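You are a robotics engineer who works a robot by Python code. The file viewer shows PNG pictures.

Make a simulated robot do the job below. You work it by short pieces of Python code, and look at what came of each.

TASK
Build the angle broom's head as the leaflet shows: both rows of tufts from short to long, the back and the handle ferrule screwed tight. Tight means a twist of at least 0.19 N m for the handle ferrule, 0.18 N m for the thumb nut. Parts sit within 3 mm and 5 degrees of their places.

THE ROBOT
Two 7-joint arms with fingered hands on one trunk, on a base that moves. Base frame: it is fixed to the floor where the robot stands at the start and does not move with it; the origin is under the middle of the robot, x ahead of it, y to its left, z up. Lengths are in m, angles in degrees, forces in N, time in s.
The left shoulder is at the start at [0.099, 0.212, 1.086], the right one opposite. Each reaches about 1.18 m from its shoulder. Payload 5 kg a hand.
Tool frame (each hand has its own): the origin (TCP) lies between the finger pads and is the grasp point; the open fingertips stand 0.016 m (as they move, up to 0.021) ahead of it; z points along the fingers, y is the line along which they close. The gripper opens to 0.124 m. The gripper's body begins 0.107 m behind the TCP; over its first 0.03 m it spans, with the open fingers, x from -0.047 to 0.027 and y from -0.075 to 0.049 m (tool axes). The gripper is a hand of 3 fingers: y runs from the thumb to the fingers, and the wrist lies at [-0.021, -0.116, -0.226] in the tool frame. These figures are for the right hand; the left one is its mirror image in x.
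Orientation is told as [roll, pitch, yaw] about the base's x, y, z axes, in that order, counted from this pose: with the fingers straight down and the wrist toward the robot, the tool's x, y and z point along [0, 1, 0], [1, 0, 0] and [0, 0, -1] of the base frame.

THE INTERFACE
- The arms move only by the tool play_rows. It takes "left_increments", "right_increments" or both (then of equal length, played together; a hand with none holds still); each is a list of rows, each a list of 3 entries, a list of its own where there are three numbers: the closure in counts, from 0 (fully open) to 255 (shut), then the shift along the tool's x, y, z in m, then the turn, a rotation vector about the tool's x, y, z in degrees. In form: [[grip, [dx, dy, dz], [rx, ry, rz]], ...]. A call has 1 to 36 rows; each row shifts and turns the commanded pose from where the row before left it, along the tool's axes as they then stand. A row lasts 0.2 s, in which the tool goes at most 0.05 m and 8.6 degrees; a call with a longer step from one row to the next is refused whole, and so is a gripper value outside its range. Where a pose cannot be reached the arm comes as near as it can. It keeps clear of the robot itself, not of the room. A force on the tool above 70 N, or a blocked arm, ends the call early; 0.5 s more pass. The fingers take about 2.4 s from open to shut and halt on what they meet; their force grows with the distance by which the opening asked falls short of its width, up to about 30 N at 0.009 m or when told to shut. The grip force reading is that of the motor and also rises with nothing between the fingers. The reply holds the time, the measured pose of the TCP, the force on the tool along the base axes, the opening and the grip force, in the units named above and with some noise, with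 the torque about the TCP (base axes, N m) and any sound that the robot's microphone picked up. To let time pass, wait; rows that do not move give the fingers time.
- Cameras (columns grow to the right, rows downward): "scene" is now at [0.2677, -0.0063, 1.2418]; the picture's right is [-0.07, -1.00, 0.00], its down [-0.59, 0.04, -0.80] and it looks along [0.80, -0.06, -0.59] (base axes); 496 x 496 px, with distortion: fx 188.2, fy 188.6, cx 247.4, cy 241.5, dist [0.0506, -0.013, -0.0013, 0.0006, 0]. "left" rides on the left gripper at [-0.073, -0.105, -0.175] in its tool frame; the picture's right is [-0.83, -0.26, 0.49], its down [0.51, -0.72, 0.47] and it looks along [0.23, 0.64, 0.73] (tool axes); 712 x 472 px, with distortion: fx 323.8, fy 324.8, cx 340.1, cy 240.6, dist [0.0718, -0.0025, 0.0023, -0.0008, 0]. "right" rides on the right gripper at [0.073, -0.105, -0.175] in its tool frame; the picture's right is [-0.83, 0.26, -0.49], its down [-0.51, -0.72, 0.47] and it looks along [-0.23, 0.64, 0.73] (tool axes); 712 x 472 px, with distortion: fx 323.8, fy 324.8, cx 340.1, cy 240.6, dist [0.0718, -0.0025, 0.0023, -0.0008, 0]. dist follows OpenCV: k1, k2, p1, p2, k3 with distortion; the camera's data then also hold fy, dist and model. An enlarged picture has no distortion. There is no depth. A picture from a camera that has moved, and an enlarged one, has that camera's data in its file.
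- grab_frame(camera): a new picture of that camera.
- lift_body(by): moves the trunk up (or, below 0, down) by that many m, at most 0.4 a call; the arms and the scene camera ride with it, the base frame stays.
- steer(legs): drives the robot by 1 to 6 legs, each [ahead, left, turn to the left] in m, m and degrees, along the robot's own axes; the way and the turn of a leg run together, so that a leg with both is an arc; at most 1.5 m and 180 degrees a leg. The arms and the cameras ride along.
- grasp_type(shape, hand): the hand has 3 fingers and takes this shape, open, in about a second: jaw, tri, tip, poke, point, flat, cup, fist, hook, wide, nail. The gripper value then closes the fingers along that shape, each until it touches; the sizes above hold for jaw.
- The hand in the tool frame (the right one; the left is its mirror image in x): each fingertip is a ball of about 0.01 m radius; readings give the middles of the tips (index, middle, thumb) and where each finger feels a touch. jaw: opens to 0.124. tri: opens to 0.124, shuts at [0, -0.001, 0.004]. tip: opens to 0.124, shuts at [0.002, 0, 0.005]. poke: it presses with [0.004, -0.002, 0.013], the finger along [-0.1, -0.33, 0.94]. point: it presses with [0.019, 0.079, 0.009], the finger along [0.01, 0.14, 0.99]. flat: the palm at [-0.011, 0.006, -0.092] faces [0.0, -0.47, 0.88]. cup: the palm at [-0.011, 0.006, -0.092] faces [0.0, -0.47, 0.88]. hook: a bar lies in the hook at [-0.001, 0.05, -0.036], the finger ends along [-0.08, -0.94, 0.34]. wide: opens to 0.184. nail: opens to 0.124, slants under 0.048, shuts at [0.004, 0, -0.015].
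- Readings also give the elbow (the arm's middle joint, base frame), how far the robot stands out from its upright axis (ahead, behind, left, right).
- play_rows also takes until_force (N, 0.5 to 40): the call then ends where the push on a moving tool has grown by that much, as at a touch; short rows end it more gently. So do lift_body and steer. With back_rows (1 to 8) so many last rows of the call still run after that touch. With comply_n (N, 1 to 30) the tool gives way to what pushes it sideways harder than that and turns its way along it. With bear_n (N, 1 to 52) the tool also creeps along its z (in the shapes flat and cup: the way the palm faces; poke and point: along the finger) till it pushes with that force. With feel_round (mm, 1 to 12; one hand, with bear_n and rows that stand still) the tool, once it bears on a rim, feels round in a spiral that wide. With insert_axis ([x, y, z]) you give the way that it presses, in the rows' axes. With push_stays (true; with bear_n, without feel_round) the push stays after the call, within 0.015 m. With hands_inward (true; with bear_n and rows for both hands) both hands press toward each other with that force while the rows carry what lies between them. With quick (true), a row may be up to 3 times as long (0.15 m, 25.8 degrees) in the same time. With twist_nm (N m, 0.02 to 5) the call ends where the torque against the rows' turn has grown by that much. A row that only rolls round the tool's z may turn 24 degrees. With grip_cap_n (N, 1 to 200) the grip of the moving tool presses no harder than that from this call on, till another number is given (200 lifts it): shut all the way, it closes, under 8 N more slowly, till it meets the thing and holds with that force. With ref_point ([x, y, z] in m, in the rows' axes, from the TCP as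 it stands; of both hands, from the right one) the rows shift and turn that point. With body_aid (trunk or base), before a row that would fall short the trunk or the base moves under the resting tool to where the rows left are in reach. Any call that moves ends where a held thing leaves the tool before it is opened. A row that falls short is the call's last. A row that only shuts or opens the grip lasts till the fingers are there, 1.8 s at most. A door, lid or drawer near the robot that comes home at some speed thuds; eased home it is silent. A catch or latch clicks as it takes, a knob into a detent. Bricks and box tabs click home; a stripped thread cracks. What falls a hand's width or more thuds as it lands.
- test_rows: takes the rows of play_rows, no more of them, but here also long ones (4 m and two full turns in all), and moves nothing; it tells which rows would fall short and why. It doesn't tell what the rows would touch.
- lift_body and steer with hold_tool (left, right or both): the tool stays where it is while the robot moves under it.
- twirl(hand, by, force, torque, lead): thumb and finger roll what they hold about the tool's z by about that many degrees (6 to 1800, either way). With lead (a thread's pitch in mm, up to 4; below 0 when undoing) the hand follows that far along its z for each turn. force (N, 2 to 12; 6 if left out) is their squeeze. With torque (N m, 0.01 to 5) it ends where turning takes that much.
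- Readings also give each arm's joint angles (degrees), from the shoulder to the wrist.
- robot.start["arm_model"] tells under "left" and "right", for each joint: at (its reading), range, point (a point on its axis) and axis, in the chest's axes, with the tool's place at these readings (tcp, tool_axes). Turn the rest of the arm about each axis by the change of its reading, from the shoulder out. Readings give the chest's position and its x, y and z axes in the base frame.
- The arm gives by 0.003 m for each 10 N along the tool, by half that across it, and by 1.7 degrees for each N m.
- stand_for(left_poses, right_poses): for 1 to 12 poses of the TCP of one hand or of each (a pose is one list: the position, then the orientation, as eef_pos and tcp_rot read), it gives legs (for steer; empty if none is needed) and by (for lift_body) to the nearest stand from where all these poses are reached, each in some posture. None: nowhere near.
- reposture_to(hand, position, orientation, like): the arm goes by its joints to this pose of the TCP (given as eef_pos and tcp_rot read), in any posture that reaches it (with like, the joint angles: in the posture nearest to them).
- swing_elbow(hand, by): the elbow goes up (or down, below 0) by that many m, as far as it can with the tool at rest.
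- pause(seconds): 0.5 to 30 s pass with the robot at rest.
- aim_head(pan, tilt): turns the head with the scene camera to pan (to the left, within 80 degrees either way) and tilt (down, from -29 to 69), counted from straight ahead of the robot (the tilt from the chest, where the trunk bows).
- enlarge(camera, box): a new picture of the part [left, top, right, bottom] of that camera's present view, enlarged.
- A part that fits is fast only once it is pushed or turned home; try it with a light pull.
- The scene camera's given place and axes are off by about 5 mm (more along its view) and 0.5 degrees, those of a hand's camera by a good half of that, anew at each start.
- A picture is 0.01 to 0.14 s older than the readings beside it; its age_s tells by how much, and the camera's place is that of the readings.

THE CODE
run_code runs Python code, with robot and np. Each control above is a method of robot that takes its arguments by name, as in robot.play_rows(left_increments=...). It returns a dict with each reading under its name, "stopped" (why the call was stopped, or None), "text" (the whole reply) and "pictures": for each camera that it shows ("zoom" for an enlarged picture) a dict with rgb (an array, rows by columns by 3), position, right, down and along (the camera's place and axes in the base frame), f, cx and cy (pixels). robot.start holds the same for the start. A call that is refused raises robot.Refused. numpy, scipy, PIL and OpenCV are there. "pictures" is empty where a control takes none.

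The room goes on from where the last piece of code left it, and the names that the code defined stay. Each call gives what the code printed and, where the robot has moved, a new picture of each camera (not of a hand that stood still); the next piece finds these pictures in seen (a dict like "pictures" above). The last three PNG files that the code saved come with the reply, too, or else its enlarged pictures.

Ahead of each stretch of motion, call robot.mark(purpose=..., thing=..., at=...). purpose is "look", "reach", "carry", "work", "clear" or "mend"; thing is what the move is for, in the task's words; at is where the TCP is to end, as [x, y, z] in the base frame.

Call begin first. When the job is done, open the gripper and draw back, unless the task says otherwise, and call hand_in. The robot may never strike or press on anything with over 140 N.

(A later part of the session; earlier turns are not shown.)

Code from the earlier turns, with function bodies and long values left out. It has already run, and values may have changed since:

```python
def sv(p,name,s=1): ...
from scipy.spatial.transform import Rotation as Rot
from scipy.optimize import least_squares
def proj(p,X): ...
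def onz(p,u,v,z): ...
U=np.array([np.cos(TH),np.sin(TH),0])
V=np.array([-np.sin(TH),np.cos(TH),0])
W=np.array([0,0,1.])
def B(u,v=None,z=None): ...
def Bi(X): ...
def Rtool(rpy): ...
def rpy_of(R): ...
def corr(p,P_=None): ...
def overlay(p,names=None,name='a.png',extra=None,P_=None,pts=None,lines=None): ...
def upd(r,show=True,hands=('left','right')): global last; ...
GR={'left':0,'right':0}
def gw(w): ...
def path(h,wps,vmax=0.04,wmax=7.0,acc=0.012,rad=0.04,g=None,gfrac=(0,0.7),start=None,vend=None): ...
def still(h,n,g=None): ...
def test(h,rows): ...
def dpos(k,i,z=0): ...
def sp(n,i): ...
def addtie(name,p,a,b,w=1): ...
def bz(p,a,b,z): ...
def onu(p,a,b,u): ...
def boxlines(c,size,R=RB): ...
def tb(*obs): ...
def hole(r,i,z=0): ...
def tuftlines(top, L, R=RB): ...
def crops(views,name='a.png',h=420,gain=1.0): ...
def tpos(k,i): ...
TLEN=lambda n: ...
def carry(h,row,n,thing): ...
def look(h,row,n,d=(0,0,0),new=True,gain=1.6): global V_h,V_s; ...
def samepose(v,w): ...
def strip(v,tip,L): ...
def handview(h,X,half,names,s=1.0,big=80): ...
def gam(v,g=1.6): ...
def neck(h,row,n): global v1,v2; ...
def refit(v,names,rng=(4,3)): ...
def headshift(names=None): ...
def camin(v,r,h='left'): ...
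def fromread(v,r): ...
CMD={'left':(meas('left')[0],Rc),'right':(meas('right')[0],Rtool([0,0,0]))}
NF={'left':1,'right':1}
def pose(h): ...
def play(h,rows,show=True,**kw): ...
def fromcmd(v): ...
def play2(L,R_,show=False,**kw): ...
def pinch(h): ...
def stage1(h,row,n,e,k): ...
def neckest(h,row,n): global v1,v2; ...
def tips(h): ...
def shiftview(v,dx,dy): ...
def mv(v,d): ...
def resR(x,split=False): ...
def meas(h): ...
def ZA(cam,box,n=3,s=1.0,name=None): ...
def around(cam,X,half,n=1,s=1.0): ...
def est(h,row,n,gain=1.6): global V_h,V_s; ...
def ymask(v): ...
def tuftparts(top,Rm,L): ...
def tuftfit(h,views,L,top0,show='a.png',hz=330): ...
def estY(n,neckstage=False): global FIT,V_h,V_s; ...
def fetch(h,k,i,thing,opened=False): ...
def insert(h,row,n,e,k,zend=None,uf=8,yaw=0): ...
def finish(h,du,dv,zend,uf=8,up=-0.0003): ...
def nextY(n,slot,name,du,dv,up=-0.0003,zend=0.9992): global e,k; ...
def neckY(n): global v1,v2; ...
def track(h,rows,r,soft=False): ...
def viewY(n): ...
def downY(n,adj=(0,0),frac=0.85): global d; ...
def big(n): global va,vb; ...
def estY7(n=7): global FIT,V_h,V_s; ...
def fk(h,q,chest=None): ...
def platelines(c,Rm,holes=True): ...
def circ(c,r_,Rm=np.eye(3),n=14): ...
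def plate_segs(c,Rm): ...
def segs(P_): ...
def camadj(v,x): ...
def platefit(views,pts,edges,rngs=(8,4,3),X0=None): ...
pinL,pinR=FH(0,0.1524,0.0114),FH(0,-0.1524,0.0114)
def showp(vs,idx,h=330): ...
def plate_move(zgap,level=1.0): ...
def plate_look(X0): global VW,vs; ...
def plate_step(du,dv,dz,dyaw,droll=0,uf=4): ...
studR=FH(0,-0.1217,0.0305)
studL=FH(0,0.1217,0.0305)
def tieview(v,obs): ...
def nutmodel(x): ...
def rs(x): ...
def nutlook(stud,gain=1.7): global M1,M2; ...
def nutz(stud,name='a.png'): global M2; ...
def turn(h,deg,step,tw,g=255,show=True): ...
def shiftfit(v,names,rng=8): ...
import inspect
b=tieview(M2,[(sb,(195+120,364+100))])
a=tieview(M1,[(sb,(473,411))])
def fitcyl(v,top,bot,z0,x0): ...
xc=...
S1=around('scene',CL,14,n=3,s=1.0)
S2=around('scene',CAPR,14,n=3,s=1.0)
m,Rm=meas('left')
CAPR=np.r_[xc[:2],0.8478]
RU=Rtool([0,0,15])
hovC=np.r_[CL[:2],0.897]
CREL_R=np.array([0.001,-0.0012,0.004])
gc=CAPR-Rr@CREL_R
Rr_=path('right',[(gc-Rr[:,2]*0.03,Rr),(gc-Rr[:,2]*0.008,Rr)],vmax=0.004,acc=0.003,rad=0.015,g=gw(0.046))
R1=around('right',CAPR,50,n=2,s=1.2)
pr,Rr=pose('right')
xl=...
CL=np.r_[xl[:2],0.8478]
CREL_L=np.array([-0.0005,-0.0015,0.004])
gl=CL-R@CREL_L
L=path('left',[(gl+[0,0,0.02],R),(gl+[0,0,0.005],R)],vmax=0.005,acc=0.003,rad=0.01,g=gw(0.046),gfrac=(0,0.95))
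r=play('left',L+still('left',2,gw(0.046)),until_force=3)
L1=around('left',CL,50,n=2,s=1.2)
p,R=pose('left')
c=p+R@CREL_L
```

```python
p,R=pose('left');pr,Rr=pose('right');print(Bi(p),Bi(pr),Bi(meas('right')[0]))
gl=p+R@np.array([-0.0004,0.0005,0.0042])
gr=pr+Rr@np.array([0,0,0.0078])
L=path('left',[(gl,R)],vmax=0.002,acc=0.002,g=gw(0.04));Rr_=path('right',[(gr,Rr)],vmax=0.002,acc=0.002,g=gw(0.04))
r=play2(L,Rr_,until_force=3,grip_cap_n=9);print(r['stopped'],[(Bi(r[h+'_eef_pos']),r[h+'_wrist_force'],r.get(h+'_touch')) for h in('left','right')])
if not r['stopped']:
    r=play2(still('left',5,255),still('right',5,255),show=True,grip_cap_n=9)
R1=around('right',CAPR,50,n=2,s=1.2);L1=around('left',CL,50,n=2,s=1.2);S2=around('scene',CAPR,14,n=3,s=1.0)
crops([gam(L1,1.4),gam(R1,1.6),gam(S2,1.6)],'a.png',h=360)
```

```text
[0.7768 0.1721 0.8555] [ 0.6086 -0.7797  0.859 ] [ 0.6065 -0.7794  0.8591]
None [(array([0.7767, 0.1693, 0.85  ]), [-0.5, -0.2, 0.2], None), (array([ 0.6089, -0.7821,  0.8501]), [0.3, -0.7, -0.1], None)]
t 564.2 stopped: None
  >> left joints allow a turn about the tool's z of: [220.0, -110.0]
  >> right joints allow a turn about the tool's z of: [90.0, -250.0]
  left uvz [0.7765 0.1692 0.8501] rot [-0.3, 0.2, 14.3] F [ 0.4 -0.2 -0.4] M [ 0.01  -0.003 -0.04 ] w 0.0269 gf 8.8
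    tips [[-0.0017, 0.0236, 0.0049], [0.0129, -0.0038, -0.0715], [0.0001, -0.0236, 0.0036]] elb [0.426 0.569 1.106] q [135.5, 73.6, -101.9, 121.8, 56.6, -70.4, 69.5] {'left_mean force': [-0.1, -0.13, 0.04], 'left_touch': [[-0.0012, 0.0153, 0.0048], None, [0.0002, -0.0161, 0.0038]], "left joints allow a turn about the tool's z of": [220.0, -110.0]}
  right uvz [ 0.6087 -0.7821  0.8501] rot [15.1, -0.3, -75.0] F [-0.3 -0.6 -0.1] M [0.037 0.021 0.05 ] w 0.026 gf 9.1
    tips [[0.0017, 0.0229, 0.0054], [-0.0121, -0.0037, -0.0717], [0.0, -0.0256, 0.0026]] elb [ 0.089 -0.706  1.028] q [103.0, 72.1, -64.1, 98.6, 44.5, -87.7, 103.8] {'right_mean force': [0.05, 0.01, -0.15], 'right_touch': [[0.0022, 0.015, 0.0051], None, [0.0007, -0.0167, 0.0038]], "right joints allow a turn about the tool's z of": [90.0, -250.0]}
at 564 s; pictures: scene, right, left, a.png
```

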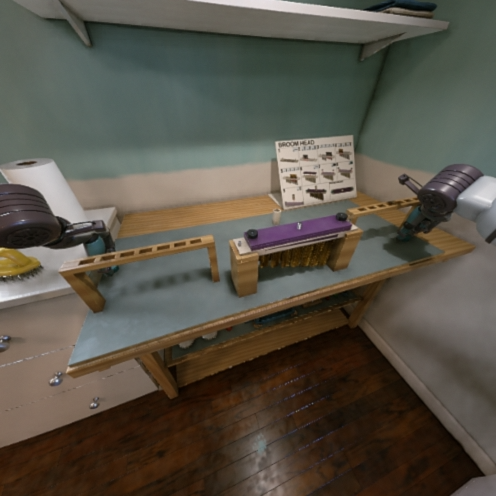

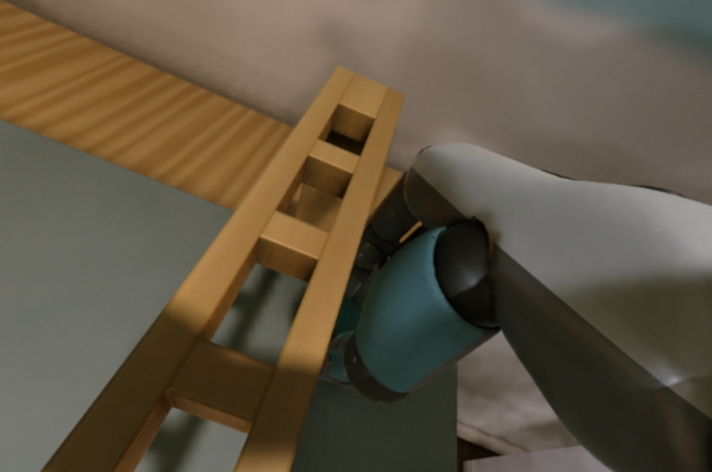

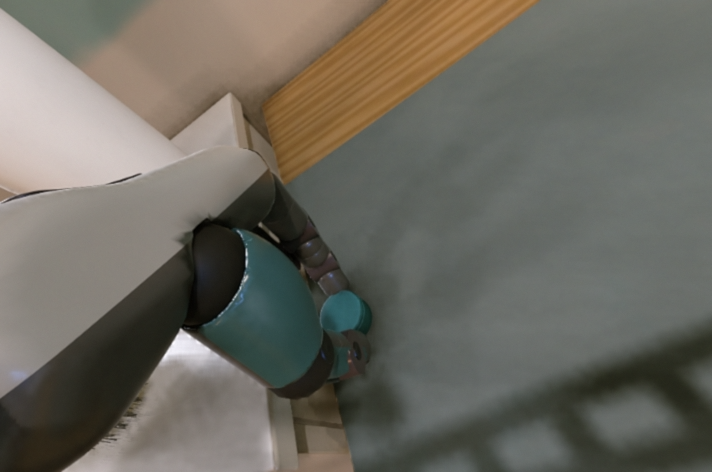

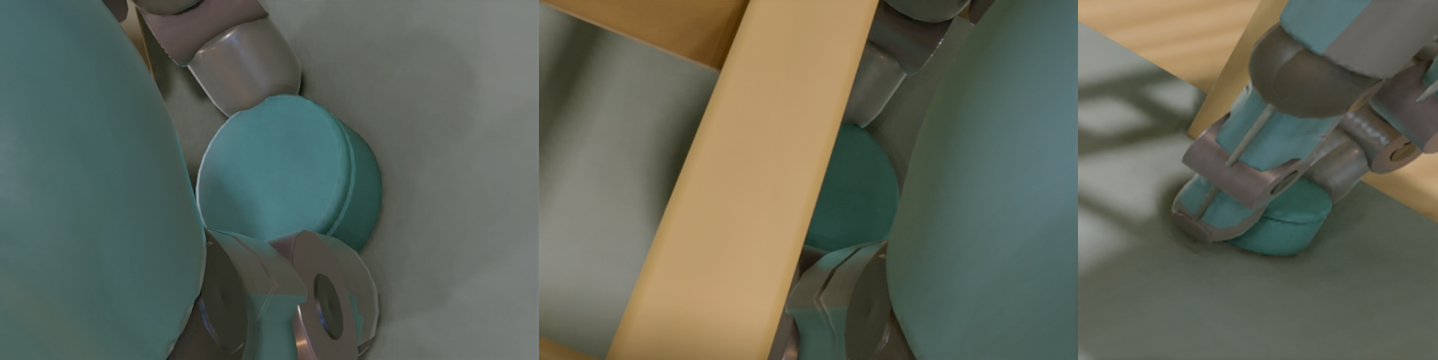

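```python
p,R=pose('left');pr,Rr=pose('right')
TOPL=R.T@(np.r_[(p+R@np.array([-0.0003,-0.0008,0.004]))[:2],0.8478]-np.r_[p[:2],0.8502]);TOPR=Rr.T@(np.r_[(pr+Rr@np.array([0.0012,-0.001,0.0043]))[:2],0.8478]-np.r_[pr[:2],0.8502])
RP=Rtool([15,0,15]);print(TOPL,TOPR,Bi(RP[:,2]))
hl=pinL+[0,0,0.0135+0.006]+B(0.001,0.004,0)-RU@TOPL;hr=pinR+[0,0,0.0135+0.006]+B(0,-0.004,0)-RP@TOPR
robot.mark(purpose='carry',thing='teal caps',at=[float(x) for x in hl])
L=path('left',[(p+B(0.0,-0.02,0.19),R),(B(0.66,-0.11,1.06),RU),(hl+B(0,0.004,0.045),RU),(hl,RU)],vmax=0.036,acc=0.008,rad=[0.07,0.05,0.03],vend=0.002)
Rr_=path('right',[(pr-Rr[:,2]*0.19,Rr),(hr+B(-0.01,-0.03,0.05),RP),(hr,RP)],vmax=0.03,wmax=8,acc=0.008,rad=[0.05,0.04],vend=0.002)
print(len(L),len(Rr_));print(robot.test_rows(left_increments=L+still('left',max(0,len(Rr_)-len(L))),right_increments=Rr_+still('right',max(0,len(L)-len(Rr_))))['text'])
```

```text
[-0.0003 -0.0008  0.0024] [ 0.0016 -0.001   0.0029] [ 0.      0.2588 -0.9659]
21 22
every row is in reach
left fingertips at the last pose, as now bent (base frame): [[0.635, -0.005, 1.002], [0.606, 0.003, 1.078], [0.589, -0.015, 1.004]]
right fingertips at the last pose, as now bent (base frame): [[0.719, -0.307, 1.0], [0.702, -0.345, 1.07], [0.674, -0.321, 1.002]]
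at 564 s; pictures: scene
```

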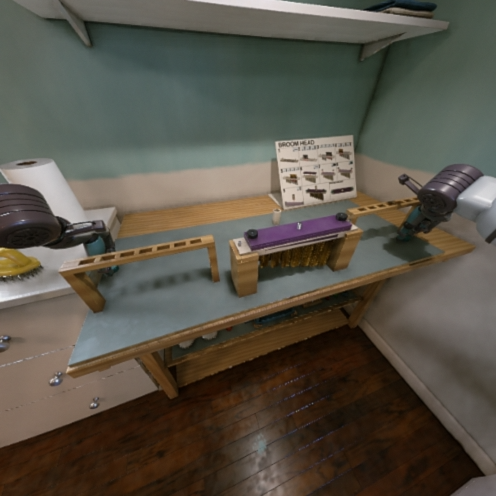

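```python
r=play2(L+still('left',3),Rr_+still('right',2),show=True)
def caplook(h,name):
    pin=pinL if h=='left' else pinR;p,R=pose(h);c=p+R@(TOPL if h=='left' else TOPR)
    M1=around(h,c+[0,0,-0.012],55,n=2,s=1.2);M2=around('scene',pin+[0,0,0.004],15,n=3,s=1.2)
    st=studL if h=='left' else studR
    LL=circ(c,0.016)+circ(c-[0,0,0.0135],0.016)+circ(pin,0.003)+circ(pin-[0,0,0.0114],0.004)+circ(st,0.003)
    crops([overlay(gam(M2,1.6),[],None,lines=LL),overlay(gam(M1,1.6),['HR','HL','HB','HF'],None,lines=LL)],name,h=570)
    return M1,M2
LA,LB=caplook('left','a.png');RA,RB=caplook('right','b.png');print(LA['rgb'].shape,LB['rgb'].shape)
```

```text
t 569.1 stopped: None
  >> left joints allow a turn about the tool's z of: [260.0, -80.0]
  >> right joints allow a turn about the tool's z of: [160.0, -180.0]
  left uvz [ 0.5889 -0.1669  1.0078] rot [-0.3, 0.2, 14.3] F [ 0.8 -0.8  0.6] M [-0.024 -0.014 -0.02 ] w 0.0268 gf 8.9
    tips [[-0.0017, 0.0236, 0.0049], [0.0121, -0.0026, -0.0706], [0.0001, -0.0236, 0.0036]] elb [0.586 0.284 1.256] q [149.8, 30.9, -93.2, 126.4, 76.7, -96.9, 107.7] {'left_mean force': [0.14, 0.19, -0.31], 'left_touch': [[-0.0008, 0.0151, 0.0049], None, [0.0004, -0.0155, 0.0035]], "left joints allow a turn about the tool's z of": [260.0, -80.0]}
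  right uvz [ 0.5924 -0.4867  1.005 ] rot [14.5, -0.2, 15.0] F [-0.7  0.3  0.3] M [ 0.017 -0.015  0.01 ] w 0.0252 gf 8.8
    tips [[0.0018, 0.0206, 0.0046], [-0.0121, -0.0031, -0.0718], [0.0005, -0.0247, 0.0034]] elb [ 0.089 -0.708  1.055] q [109.7, 72.6, -53.4, 113.7, 89.3, -71.7, 30.0] {'right_mean force': [0.38, -0.25, -0.05], 'right_touch': [[0.0017, 0.0152, 0.0058], None, [-0.0001, -0.0172, 0.0036]], "right joints allow a turn about the tool's z of": [160.0, -180.0]}
tracking reset (569.1, 'l', (-5.7, 2.9, 1.8))
(570, 854, 3) (595, 595, 3)
at 569 s; pictures: scene, right, left, a.png, b.png
```

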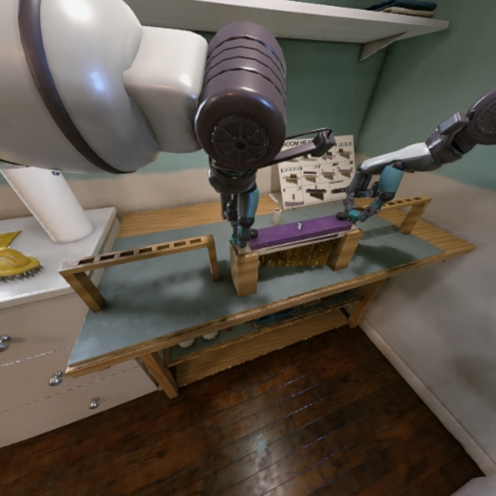

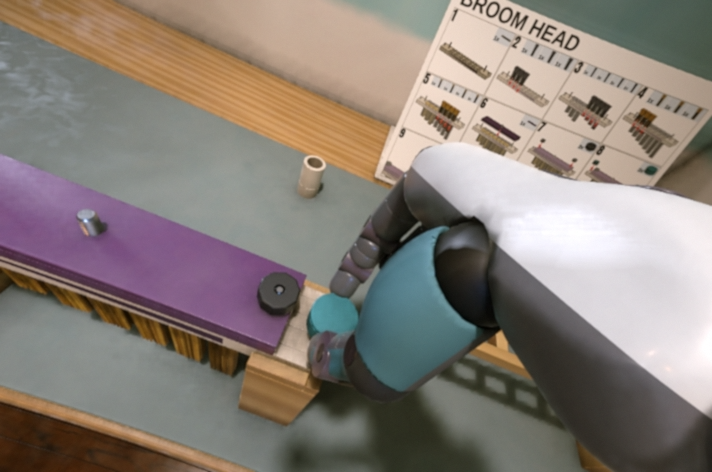

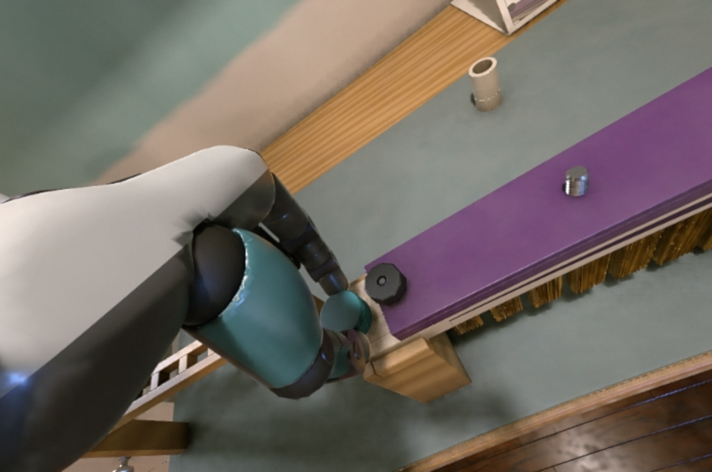

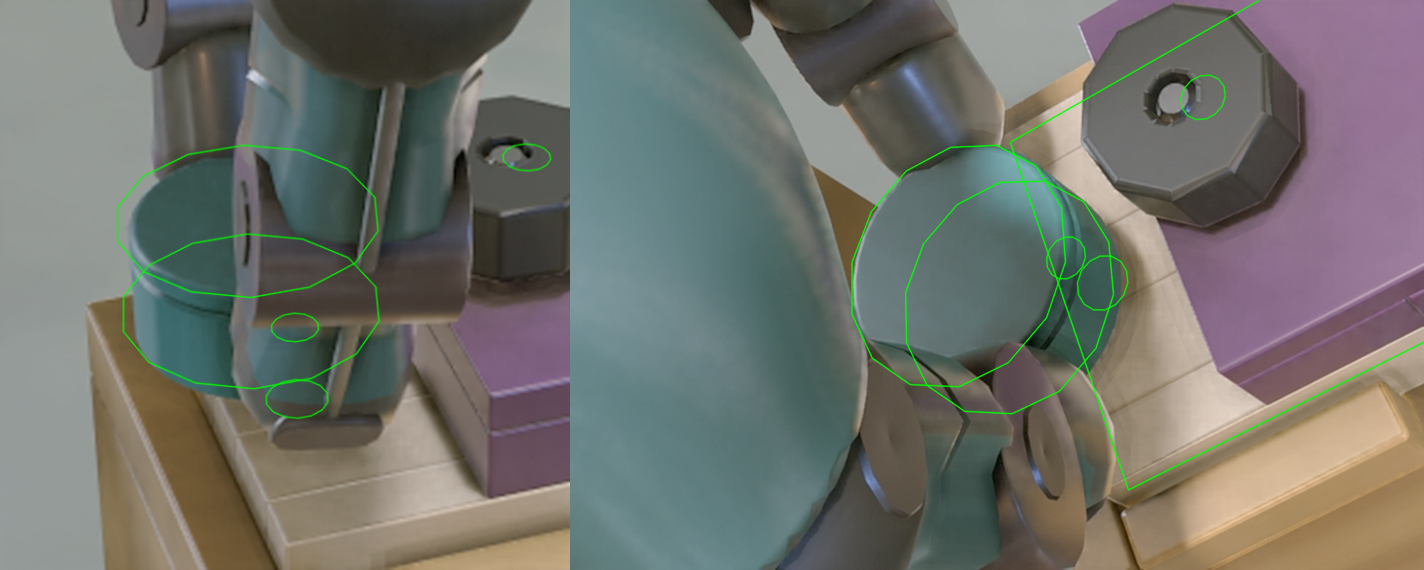

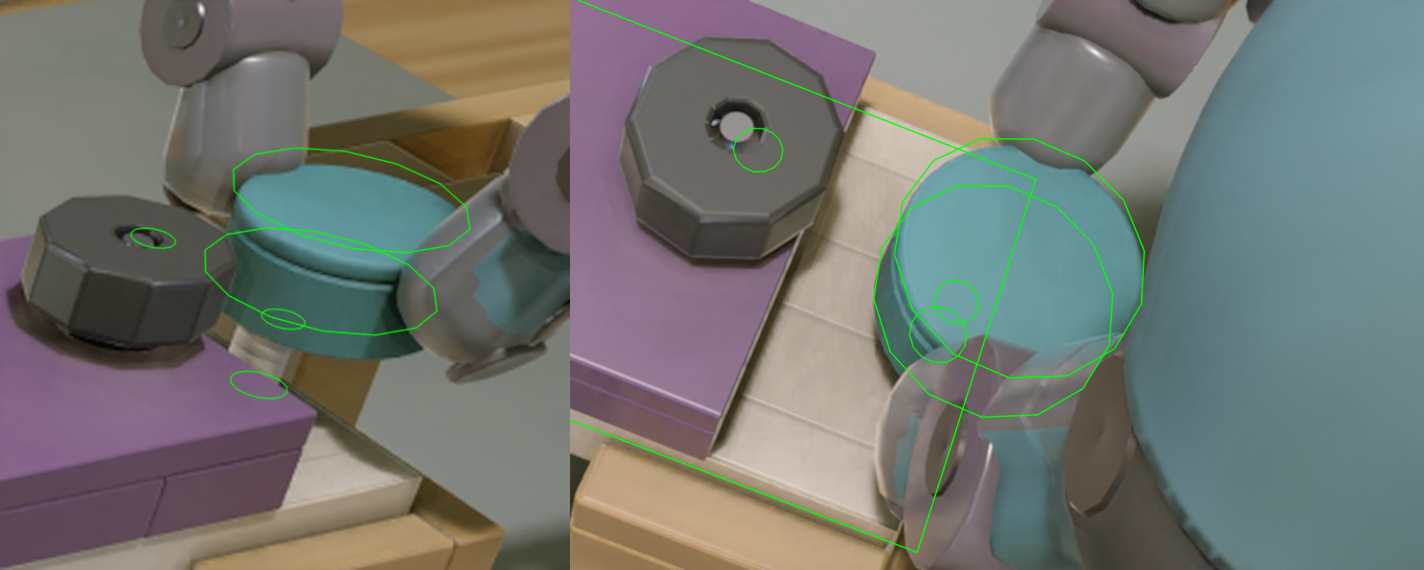

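```python
def cdist(q,c,Rm,r_,xy):
    t=np.linspace(0,2*np.pi,721);X=c+r_*(np.cos(t)[:,None]*Rm[:,0]+np.sin(t)[:,None]*Rm[:,1]);x=proj(q,X);x0=proj(q,c)[0]
    out=[]
    for a in np.array(xy,float):
        d=np.linalg.norm(x-a,axis=1);i=d.argmin();tn=x[(i+1)%720]-x[i-1 if i else 719];n=np.array([-tn[1],tn[0]]);n/=np.linalg.norm(n)
        if n@(x[i]-x0)<0:n=-n
        out.append(n@(a-x[i]))
    return np.array(out)
def capfit(obs,c0,tiltw=0.3):
    def res(x):
        c=c0+x[:3]*1e-3;Rm=Rot.from_rotvec([x[3],x[4],0],degrees=True).as_matrix();o=[]
        for v,kind,xy in obs:
            h,r_={'top':(0.0128,0.0153),'step':(x[5]*1e-3,0.016),'bot':(0.0002,0.016)}[kind]
            o+=list(cdist(corr(v),c+Rm[:,2]*h,Rm,r_,xy))
        return np.r_[o,x[3:5]*tiltw,(x[5]-10.3)*2]
    s=least_squares(res,[0,0,0,0,0,10.3]);c=c0+s.x[:3]*1e-3
    print('cap bottom',Bi(c),'tilt',Bi(np.r_[s.x[3:5],0]).round(1),'step',s.x[5].round(1),'rms',np.sqrt((s.fun**2).mean()).round(1));return c
sc=595/570
Hh=lambda L:[(a-570,b) for a,b in L];Ss=lambda L:[(a*sc,b*sc) for a,b in L]
a=tieview(LA,[(studL+[0,0,0.0005],(600,97))]);b=tieview(LB,[(studL+[0,0,0.0005],(503*sc,151*sc))])
cL=capfit([(a,'top',Hh([(854,290),(868,225),(905,175),(1000,146),(1062,230),(1055,290),(1020,345)])),(a,'step',Hh([(1078,240),(1068,300),(1040,342)])),(a,'bot',Hh([(1120,280),(1110,335),(1088,372),(1112,230)])),
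 (b,'top',Ss([(140,195),(165,174),(200,160),(232,157)])),(b,'step',Ss([(135,275),(165,297),(200,311),(232,316)])),(b,'bot',Ss([(137,345),(160,378),(200,393),(235,397)]))],pinL+[0,0,0.006])
print('pinL',Bi(pinL),'move',Bi(pinL-cL)*1000)
a2=tieview(RA,[(studR+[0,0,0.0005],(737-570,124))]);b2=tieview(RB,[(studR+[0,0,0.0005],(142*sc,235*sc))])
cR=capfit([(a2,'top',Hh([(897,245),(920,185),(965,152),(1000,146),(1110,190),(1138,245),(1135,305),(925,320)])),(a2,'step',Hh([(890,270),(905,312),(935,342)])),(a2,'bot',Hh([(874,300),(882,350),(895,378)])),
 (b2,'top',Ss([(245,183),(320,165),(390,172),(440,197)])),(b2,'step',Ss([(240,235),(280,262),(340,280),(390,283)])),(b2,'bot',Ss([(232,312),(270,341),(330,356),(380,358),(415,352)]))],pinR+[0,0,0.006])
print('pinR',Bi(pinR),'move',Bi(pinR-cR)*1000)
for h,c,v in(('left',cL,LA),('right',cR,RA)):
    print(h,Bi(pose(h)[0]),Bi(meas(h)[0]))
```

```text
Traceback (most recent call last):
  File "code154", line 20, in <module>
    a=tieview(LA,[(studL+[0,0,0.0005],(600,97))]);b=tieview(LB,[(studL+[0,0,0.0005],(503*sc,151*sc))])
  File "code114", line 2, in tieview
    s=least_squares(lambda x:np.r_[np.concatenate([proj(corr(mv(v,x*1e-3)),X)[0]-xy for X,xy in obs]),x*0.3],np.zeros(3));print(v['cam'],'shift',Bi(s.x).round(1),'res',np.abs(s.fun[:-3]).max().round(1));return mv(v,s.x*1e-3)
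                                                                                                                                                 ~~^^^^^
  File "code8", line 9, in Bi
    def Bi(X): return np.array(X)@RB
                      ~~~~~~~~~~~^~~
ValueError: matmul: Input operand 1 does not have enough dimensions (has 0, gufunc core with signature (n?,k),(k,m?)->(n?,m?) requires 1)
at 569 s; pictures: none, as the robot has not moved
```

```python
RSV=RB;RB=np.stack([U,V,W],1);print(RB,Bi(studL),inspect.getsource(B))
a=tieview(LA,[(studL+[0,0,0.0005],(600,97))]);b=tieview(LB,[(studL+[0,0,0.0005],(503*sc,151*sc))])
cL=capfit([(a,'top',Hh([(854,290),(868,225),(905,175),(1000,146),(1062,230),(1055,290),(1020,345)])),(a,'step',Hh([(1078,240),(1068,300),(1040,342)])),(a,'bot',Hh([(1120,280),(1110,335),(1088,372),(1112,230)])),
 (b,'top',Ss([(140,195),(165,174),(200,160),(232,157)])),(b,'step',Ss([(135,275),(165,297),(200,311),(232,316)])),(b,'bot',Ss([(137,345),(160,378),(200,393),(235,397)]))],pinL+[0,0,0.006])
print('pinL',Bi(pinL),'move',Bi(pinL-cL)*1000)
a2=tieview(RA,[(studR+[0,0,0.0005],(737-570,124))]);b2=tieview(RSV,[(studR+[0,0,0.0005],(142*sc,235*sc))])
cR=capfit([(a2,'top',Hh([(897,245),(920,185),(965,152),(1000,146),(1110,190),(1138,245),(1135,305),(925,320)])),(a2,'step',Hh([(890,270),(905,312),(935,342)])),(a2,'bot',Hh([(874,300),(882,350),(895,378)])),
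 (b2,'top',Ss([(245,183),(320,165),(390,172),(440,197)])),(b2,'step',Ss([(240,235),(280,262),(340,280),(390,283)])),(b2,'bot',Ss([(232,312),(270,341),(330,356),(380,358),(415,352)]))],pinR+[0,0,0.006])
print('pinR',Bi(pinR),'move',Bi(pinR-cR)*1000)
for h in('left','right'):
    print(h,Bi(pose(h)[0]),Bi(meas(h)[0]))
# pin relative to stud, from the earlier close views
```

```text
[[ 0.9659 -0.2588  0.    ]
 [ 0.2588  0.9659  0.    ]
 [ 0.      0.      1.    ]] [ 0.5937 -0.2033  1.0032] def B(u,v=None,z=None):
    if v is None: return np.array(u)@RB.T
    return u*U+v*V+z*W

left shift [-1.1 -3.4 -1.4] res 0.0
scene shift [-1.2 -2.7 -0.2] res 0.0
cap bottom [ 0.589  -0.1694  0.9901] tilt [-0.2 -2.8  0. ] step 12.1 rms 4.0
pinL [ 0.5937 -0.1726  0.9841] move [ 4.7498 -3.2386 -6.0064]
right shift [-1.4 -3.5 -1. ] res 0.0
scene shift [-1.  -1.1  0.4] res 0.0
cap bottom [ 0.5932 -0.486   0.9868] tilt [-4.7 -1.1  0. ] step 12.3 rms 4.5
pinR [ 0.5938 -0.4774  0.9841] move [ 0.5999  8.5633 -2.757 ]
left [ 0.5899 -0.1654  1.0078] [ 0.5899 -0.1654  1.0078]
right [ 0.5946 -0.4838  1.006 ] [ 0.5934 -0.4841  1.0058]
at 569 s; pictures: none, as the robot has not moved
```

```python
OL=[(a,'top',Hh([(854,290),(868,225),(905,175),(1000,146),(1062,230),(1055,290),(1020,345)])),(a,'step',Hh([(1078,240),(1068,300),(1040,342)])),(a,'bot',Hh([(1120,280),(1110,335),(1088,372),(1112,230)])),
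 (b,'top',Ss([(140,195),(165,174),(200,160),(232,157)])),(b,'step',Ss([(135,275),(165,297),(200,311),(232,316)])),(b,'bot',Ss([(137,345),(160,378),(200,393),(235,397)]))]
OR=[(a2,'top',Hh([(897,245),(920,185),(965,152),(1000,146),(1110,190),(1138,245),(1135,305),(925,320)])),(a2,'step',Hh([(890,270),(905,312),(935,342)])),(a2,'bot',Hh([(874,300),(882,350),(895,378)])),
 (b2,'top',Ss([(245,183),(320,165),(390,172),(440,197)])),(b2,'step',Ss([(240,235),(280,262),(340,280),(390,283)])),(b2,'bot',Ss([(232,312),(270,341),(330,356),(380,358),(415,352)]))]
def resj(x):
    o=[];D=x[10:]*1e-3
    for obs,c0,y in((OL,cL,x[:5]),(OR,cR,x[5:10])):
        c=c0+y[:3]*1e-3;Rm=Rot.from_rotvec([y[3],y[4],0],degrees=True).as_matrix()
        for v,kind,xy in obs:
            h,r_={'top':(D[0],D[1]),'step':(D[2],D[3]),'bot':(0,D[3])}[kind]
            o+=list(cdist(corr(v),c+Rm[:,2]*h,Rm,r_,xy))
        o+=list(y[3:5]*0.5)
    return np.array(o)
s=least_squares(resj,np.r_[np.zeros(10),14,15.3,11,16]);print(s.x[10:].round(1),np.sqrt((s.fun**2).mean()).round(1));print(s.fun.round(0))
cL2=cL+s.x[:3]*1e-3;cR2=cR+s.x[5:8]*1e-3;CD=s.x[10:]*1e-3
print('L move',Bi(pinL-cL2)*1000,'tilt',Bi(np.r_[s.x[3:5],0]).round(1));print('R move',Bi(pinR-cR2)*1000,'tilt',Bi(np.r_[s.x[8:10],0]).round(1))
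ims=[]
for (v1,v2,c,y,pin) in((b,a,cL2,s.x[3:5],pinL),(b2,a2,cR2,s.x[8:10],pinR)):
    Rm=Rot.from_rotvec([y[0],y[1],0],degrees=True).as_matrix();LL=circ(c,CD[3],Rm,30)+circ(c+Rm[:,2]*CD[2],CD[3],Rm,30)+circ(c+Rm[:,2]*CD[0],CD[1],Rm,30)+circ(pin-[0,0,0.0114],0.004)
    crops([overlay(gam(v1,1.6),['pF'],None,lines=LL),overlay(gam(v2,1.6),['HR','HL','HB','HF'],None,lines=LL)],'a.png' if pin is pinL else 'b.png',h=570)
```

```text
[15.2 15.5 12.2 15.9] 2.0
[-0. -0.  0.  0. -2.  1.  2.  0.  1. -2. -1.  0.  1.  2.  1.  2.  1. -3.  1. -1.  0.  0. -2.  3. -0. -2. -0.  1.  1. -1. -1. -2.  2.  0. -1. -1.  1. -1. -7.
 -1.  2.  5.  2.  1.  3. -3.  1.  2.  2.  0. -7.  1.  1.  1.  0. -1.  1.]
L move [ 6.1595 -2.9986 -5.2225] tilt [-0.   1.7  0. ]
R move [ 1.5828  8.1879 -1.6951] tilt [-1.6  2.2  0. ]
at 569 s; pictures: a.png, b.png
```

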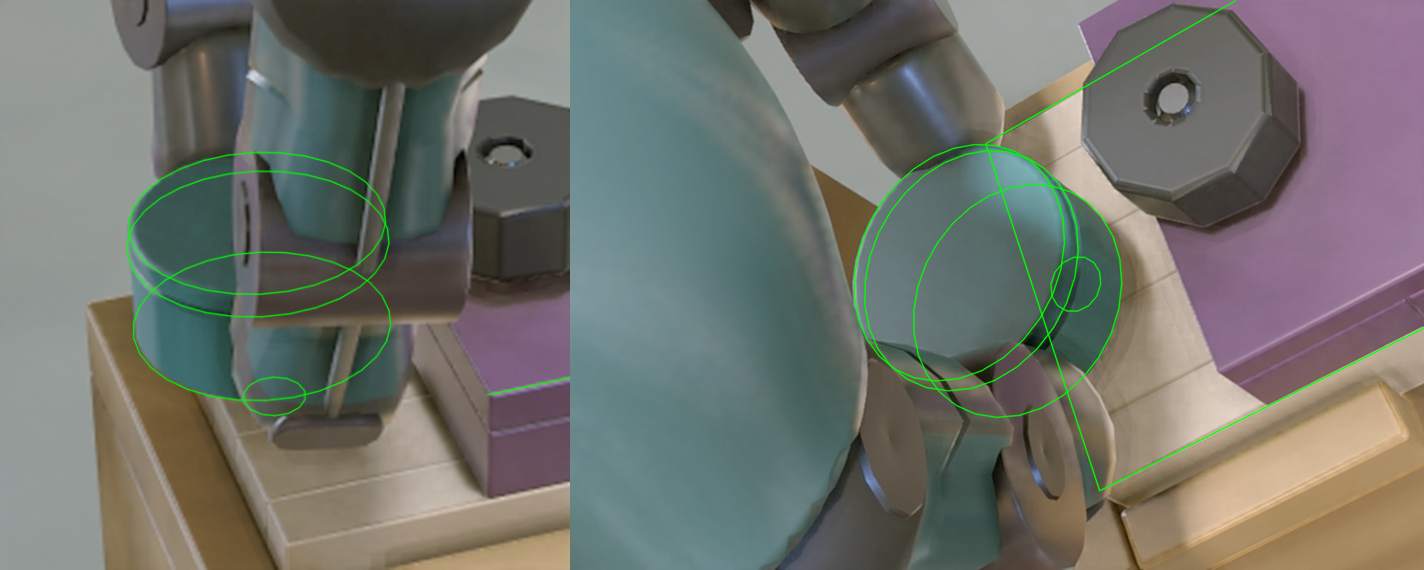

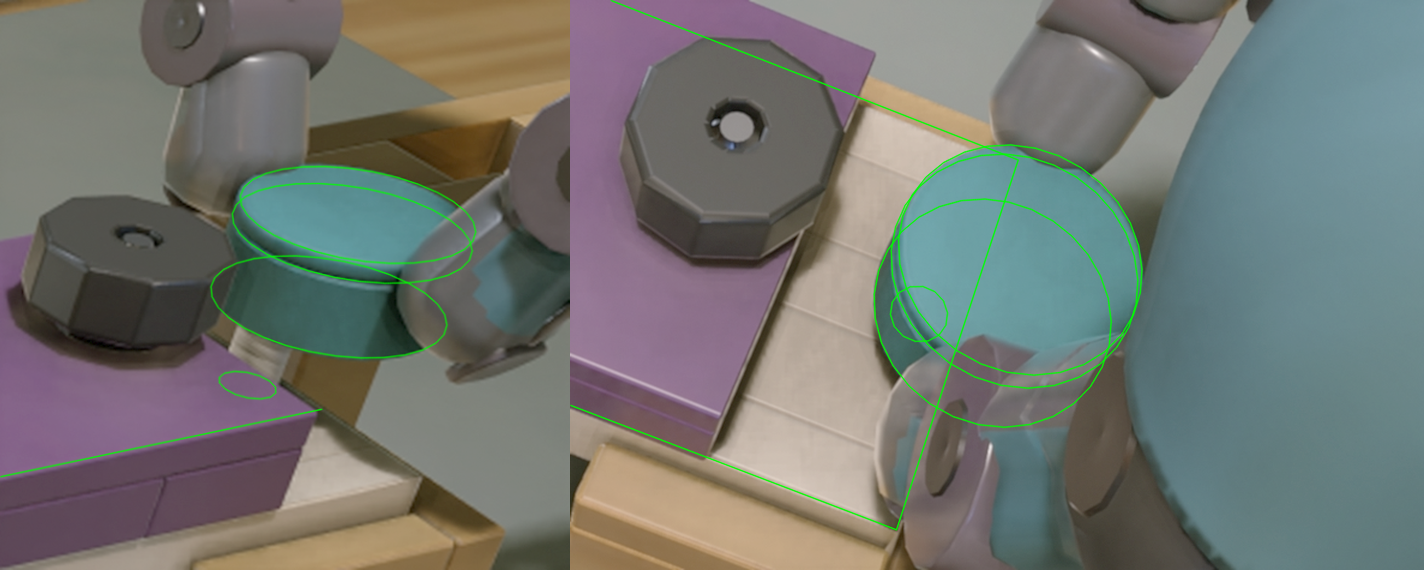

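```python
p,R=pose('left');pr,Rr=pose('right')
pinL=studL+B(-0.0002,0.031,-0.0191);pinR=studR+B(-0.0002,-0.031,-0.0191)
dl=B(0.0055,-0.0026,-0.003);dr=B(0.001,0.0076,0.0006)
BOTL=R.T@(cL2-p-(a['position']-LA['position']));BOTR=Rr.T@(cR2-pr-(a2['position']-RA['position']));print(BOTL,BOTR)
robot.mark(purpose='carry',thing='teal caps',at=[float(x) for x in p+dl])
r=play2(path('left',[(p+dl,R)],vmax=0.003,acc=0.002)+still('left',2),path('right',[(pr+dr,Rr)],vmax=0.003,acc=0.002)+still('right',2),until_force=3,show=True)
def caplook(h,name):
    pin=pinL if h=='left' else pinR;p,R=pose(h);c=p+R@(BOTL if h=='left' else BOTR)
    M1=around(h,c+[0,0,0.003],55,n=2,s=1.2);M2=around('scene',pin+[0,0,0.004],15,n=3,s=1.2)
    st=studL if h=='left' else studR
    LL=circ(c,0.016,n=30)+circ(c+[0,0,0.0152],0.0155,n=30)+circ(pin-[0,0,0.0114],0.004)+circ(st+[0,0,0.0005],0.0035)
    crops([overlay(gam(M2,1.6),[],None,lines=LL),overlay(gam(M1,1.6),['HR','HL','HB','HF'],None,lines=LL)],name,h=570)
    return M1,M2
LHV,LSV=caplook('left','a.png');RHV,RSV=caplook('right','b.png')
```

```text
[-0.0009 -0.0012  0.017 ] [-0.0034 -0.001   0.0189]
t 570.5 stopped: None
  >> left joints allow a turn about the tool's z of: [260.0, -80.0]
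  >> right joints allow a turn about the tool's z of: [160.0, -180.0]
  left uvz [ 0.5947 -0.1706  1.0044] rot [-0.3, 0.3, 14.3] F [-0.  -0.4 -0.4] M [-0.014  0.024 -0.01 ] w 0.0268 gf 9.1
    tips [[-0.0017, 0.0236, 0.0049], [0.0121, -0.0026, -0.0706], [0.0001, -0.0236, 0.0036]] elb [0.585 0.283 1.255] q [150.3, 30.7, -94.1, 125.6, 76.5, -96.1, 107.2] {'left_mean force': [0.13, -0.01, 0.01], 'left_touch': [[-0.0004, 0.0162, 0.0054], None, [0.0, -0.0158, 0.0045]], "left joints allow a turn about the tool's z of": [260.0, -80.0]}
  right uvz [ 0.5945 -0.4792  1.0059] rot [14.5, -0.2, 15.0] F [-0.   0.3  0.1] M [0.024 0.014 0.02 ] w 0.0252 gf 8.8
    tips [[0.0018, 0.0206, 0.0046], [-0.0121, -0.0031, -0.0718], [0.0005, -0.0247, 0.0034]] elb [ 0.089 -0.708  1.062] q [111.6, 72.4, -55.3, 114.2, 89.3, -71.4, 31.0] {'right_mean force': [0.25, 0.06, 0.11], 'right_touch': [[0.002, 0.0149, 0.0053], None, [-0.0002, -0.0169, 0.0042]], "right joints allow a turn about the tool's z of": [160.0, -180.0]}
at 571 s; pictures: scene, right, left, a.png, b.png
```

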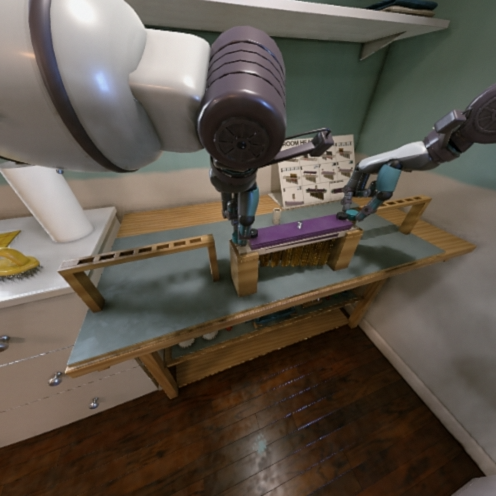

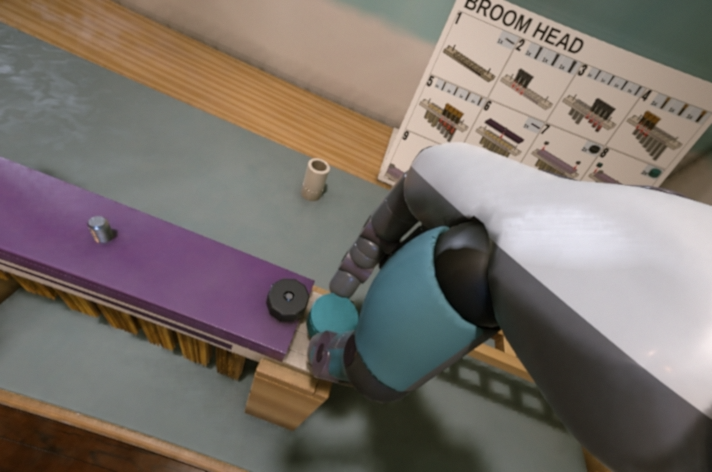

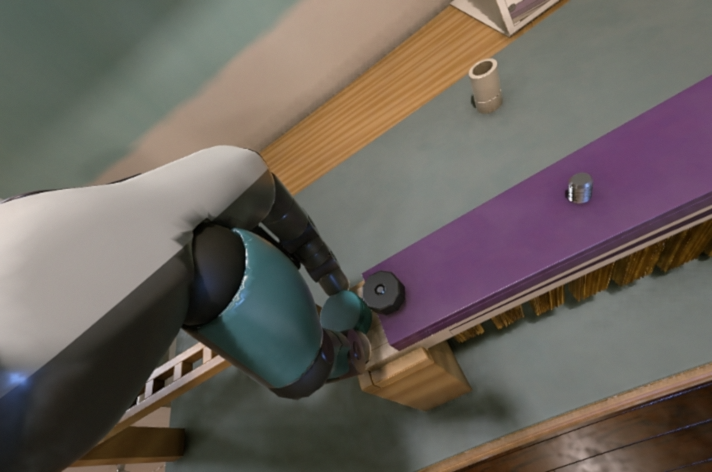

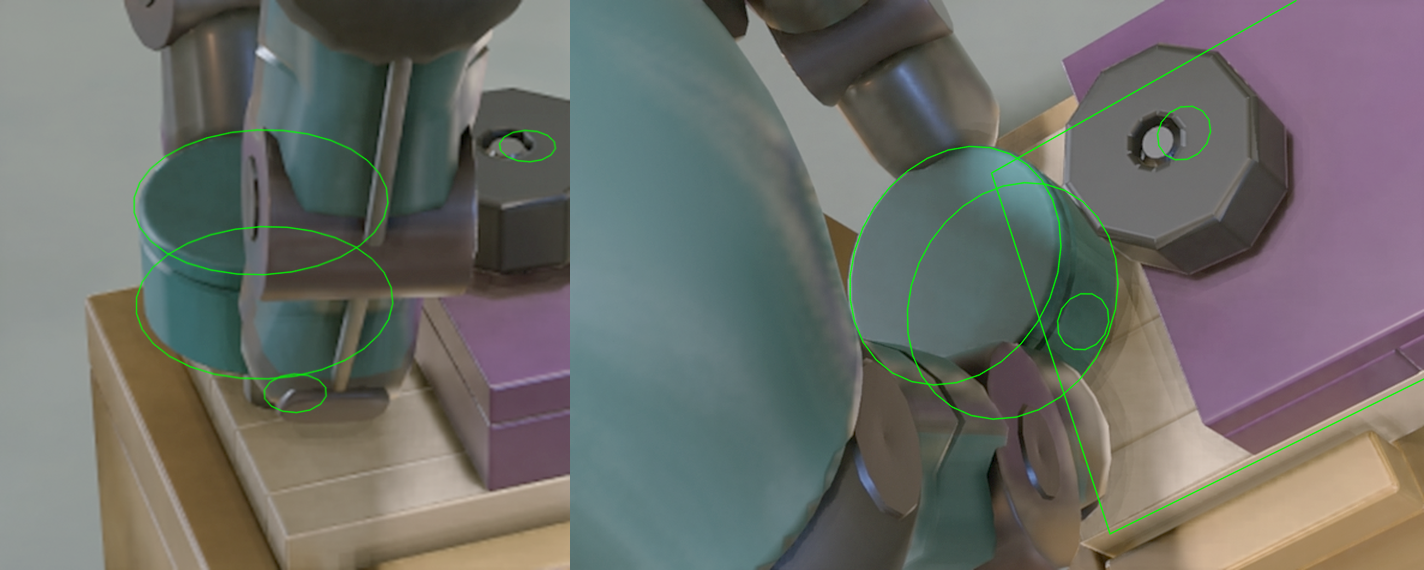

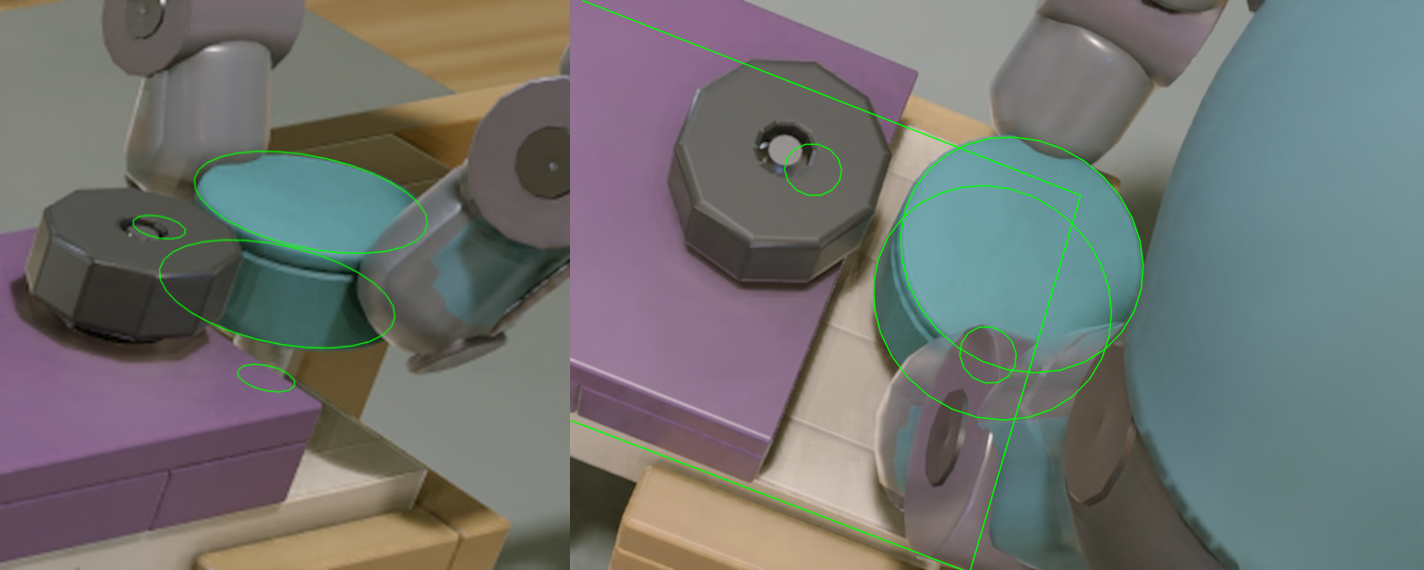

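```python
def capoff(h,HV,SV,nutH,nutS,dH=(0,0),dS=(0,0)):
    pin=pinL if h=='left' else pinR;st=(studL if h=='left' else studR)+[0,0,0.0005];p,R=pose(h);c=p+R@(BOTL if h=='left' else BOTR)+[0,0,0.008]
    xh=proj(corr(HV),c)[0]+dH;xs=proj(corr(SV),c)[0]+np.array(dS)*sc
    a=tieview(HV,[(st,(nutH[0]-570,nutH[1]))]);b=tieview(SV,[(st,np.array(nutS)*sc)])
    X,e=tb((a,*xh),(b,*xs));print(h,'move',((Bi(pin)-(X-[0,0,0.008]))*1000).round(1),e)
    for z in(-0.001,0,0.001): print('  z',z,((Bi(pin)-bz(a,*xh,X[2]+z))*1000)[:2].round(1),((Bi(pin)-bz(b,*xs,X[2]+z))*1000)[:2].round(1))
capoff('left',LHV,LSV,(1156,141),(506,143),dS=(5,0));capoff('right',RHV,RSV,(785,148),(145,226),dS=(1,1))
```

```text
left shift [-0.2 -3.3 -1. ] res 0.0
scene shift [-1.1 -2.4 -0.2] res 0.0
left move [-0.4 -0.2 -2.6] [0.0, 0.0]
  z -0.001 [-1.  -0.6] [-1.8  0.2]
  z 0 [-0.4 -0.2] [-0.5 -0.2]
  z 0.001 [0.1 0.2] [ 0.9 -0.6]
right shift [-0.9 -4.1 -0.7] res 0.0
scene shift [-1.2 -1.3  0.3] res 0.0
right move [-1.1  0.7 -1.9] [0.6, 0.6]
  z -0.001 [-1.   1.1] [-3.2  2.4]
  z 0 [-0.4  1. ] [-1.9  0.8]
  z 0.001 [0.1 0.9] [-0.5 -0.8]
at 571 s; pictures: none, as the robot has not moved
```

```python
p,R=pose('left');q=p+B(-0.0003,-0.0002,0)
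robot.mark(purpose='work',thing='left teal cap',at=[float(x) for x in q-[0,0,0.014]])
rows=path('left',[(q-[0,0,0.002],R),(q-[0,0,0.016],R)],vmax=0.0017,acc=0.002,rad=0.001)
r=play('left',rows,until_force=5)
print('down',(1.0044-r['left_eef_pos'][2])*1000)
LHV,LSV=caplook('left','a.png')
```

```text
t 573.5 stopped: stopped in row 11 (left hand): the force on the tool changed by as much as was asked; the commanded pose now lies on the row's line, as far along as the tool got
  >> left joints allow a turn about the tool's z of: [260.0, -80.0]
  >> heard: snap
  >> stopped in row 11 (left hand): the force on the tool changed by as much as was asked; the commanded pose now lies on the row's line, as far along as the tool got
  left uvz [ 0.5947 -0.1696  0.9896] rot [-0.3, 0.2, 14.3] F [ 1.4 -0.3  0.1] M [-0.023 -0.046  0.01 ] w 0.0263 gf 9.2
    tips [[-0.0017, 0.0236, 0.0049], [0.0121, -0.0026, -0.0706], [-0.0013, -0.0239, 0.0032]] elb [0.592 0.281 1.247] q [149.1, 30.6, -94.7, 126.2, 75.0, -95.9, 108.1] {'left_touch': [[-0.0008, 0.0165, 0.0057], None, [-0.0008, -0.0158, 0.0046]], "left joints allow a turn about the tool's z of": [260.0, -80.0]}
down 14.799999999999924
at 574 s; pictures: scene, left, a.png
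```

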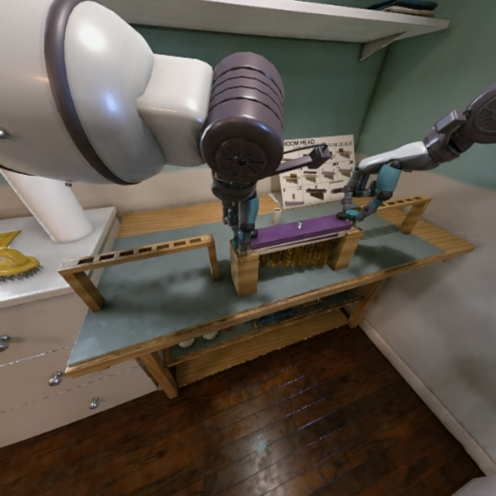

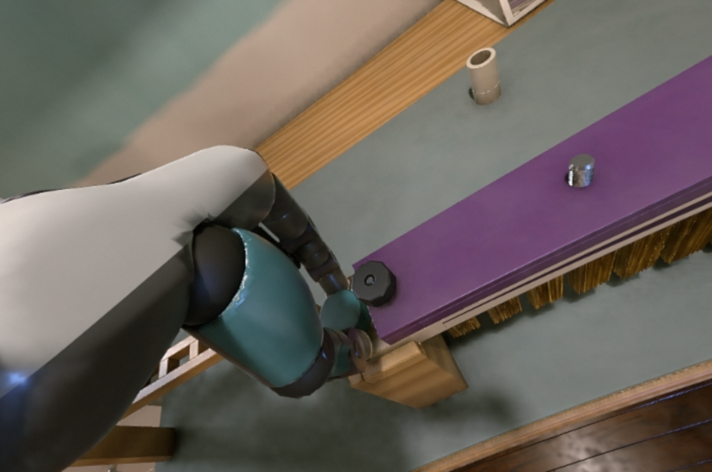

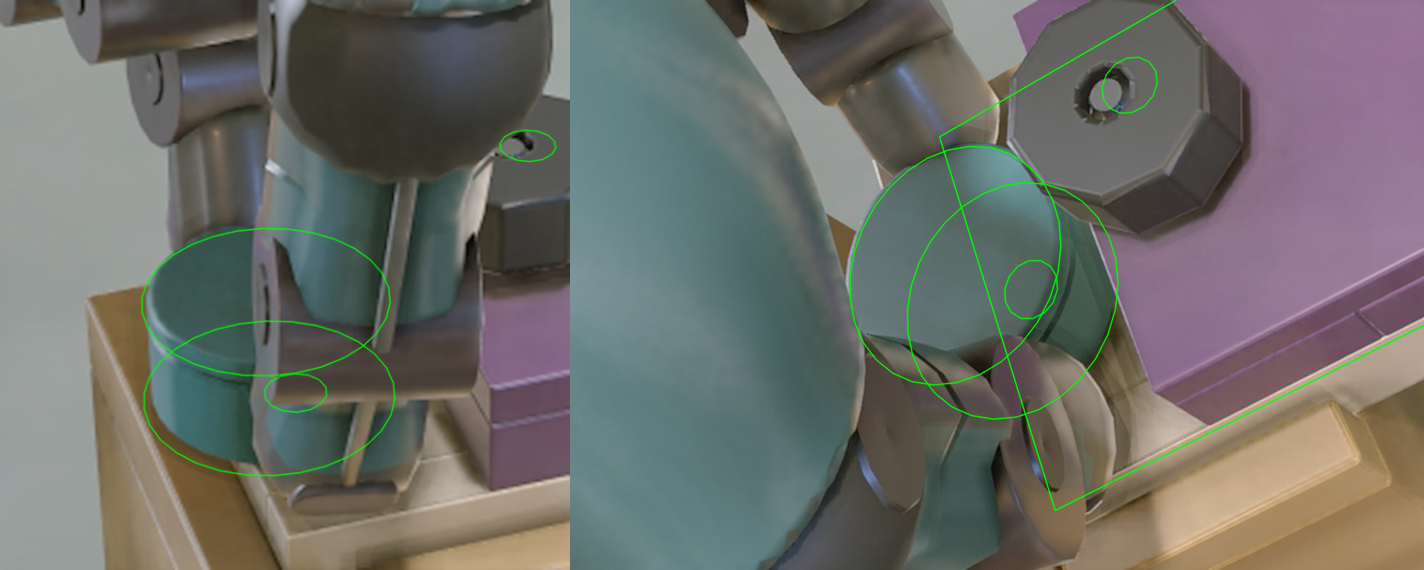

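```python
r=play('left',[[255,[0,0,-0.0005],[0,0,0]] for i in range(4)]+still('left',3,255),until_force=1.5)
print(r.get('left_mean force'))
pr,Rr=pose('right');q=pr+B(-0.0007,0.0009,0)
robot.mark(purpose='work',thing='right teal cap',at=[float(x) for x in q-[0,0,0.0135]])
print(Bi(pr))
```

```text
t 574.9 stopped: stopped in row 4 (left hand): the force on the tool changed by as much as was asked; the commanded pose now lies on the row's line, as far along as the tool got
  >> left joints allow a turn about the tool's z of: [260.0, -80.0]
  >> stopped in row 4 (left hand): the force on the tool changed by as much as was asked; the commanded pose now lies on the row's line, as far along as the tool got
  left uvz [ 0.5951 -0.1695  0.99  ] rot [-0.3, 0.2, 14.3] F [ 0.7  0.  -1.9] M [-0.016 -0.058  0.04 ] w 0.027 gf 8.8
    tips [[-0.0017, 0.0219, 0.0055], [0.0121, -0.0026, -0.0706], [-0.0013, -0.0239, 0.0032]] elb [0.592 0.281 1.247] q [149.1, 30.6, -94.7, 126.2, 75.1, -95.9, 108.1] {'left_touch': [[-0.0015, 0.0157, 0.0046], None, [0.0001, -0.0153, 0.0029]], "left joints allow a turn about the tool's z of": [260.0, -80.0]}
None
[ 0.5956 -0.4762  1.0066]
at 575 s; pictures: scene
```

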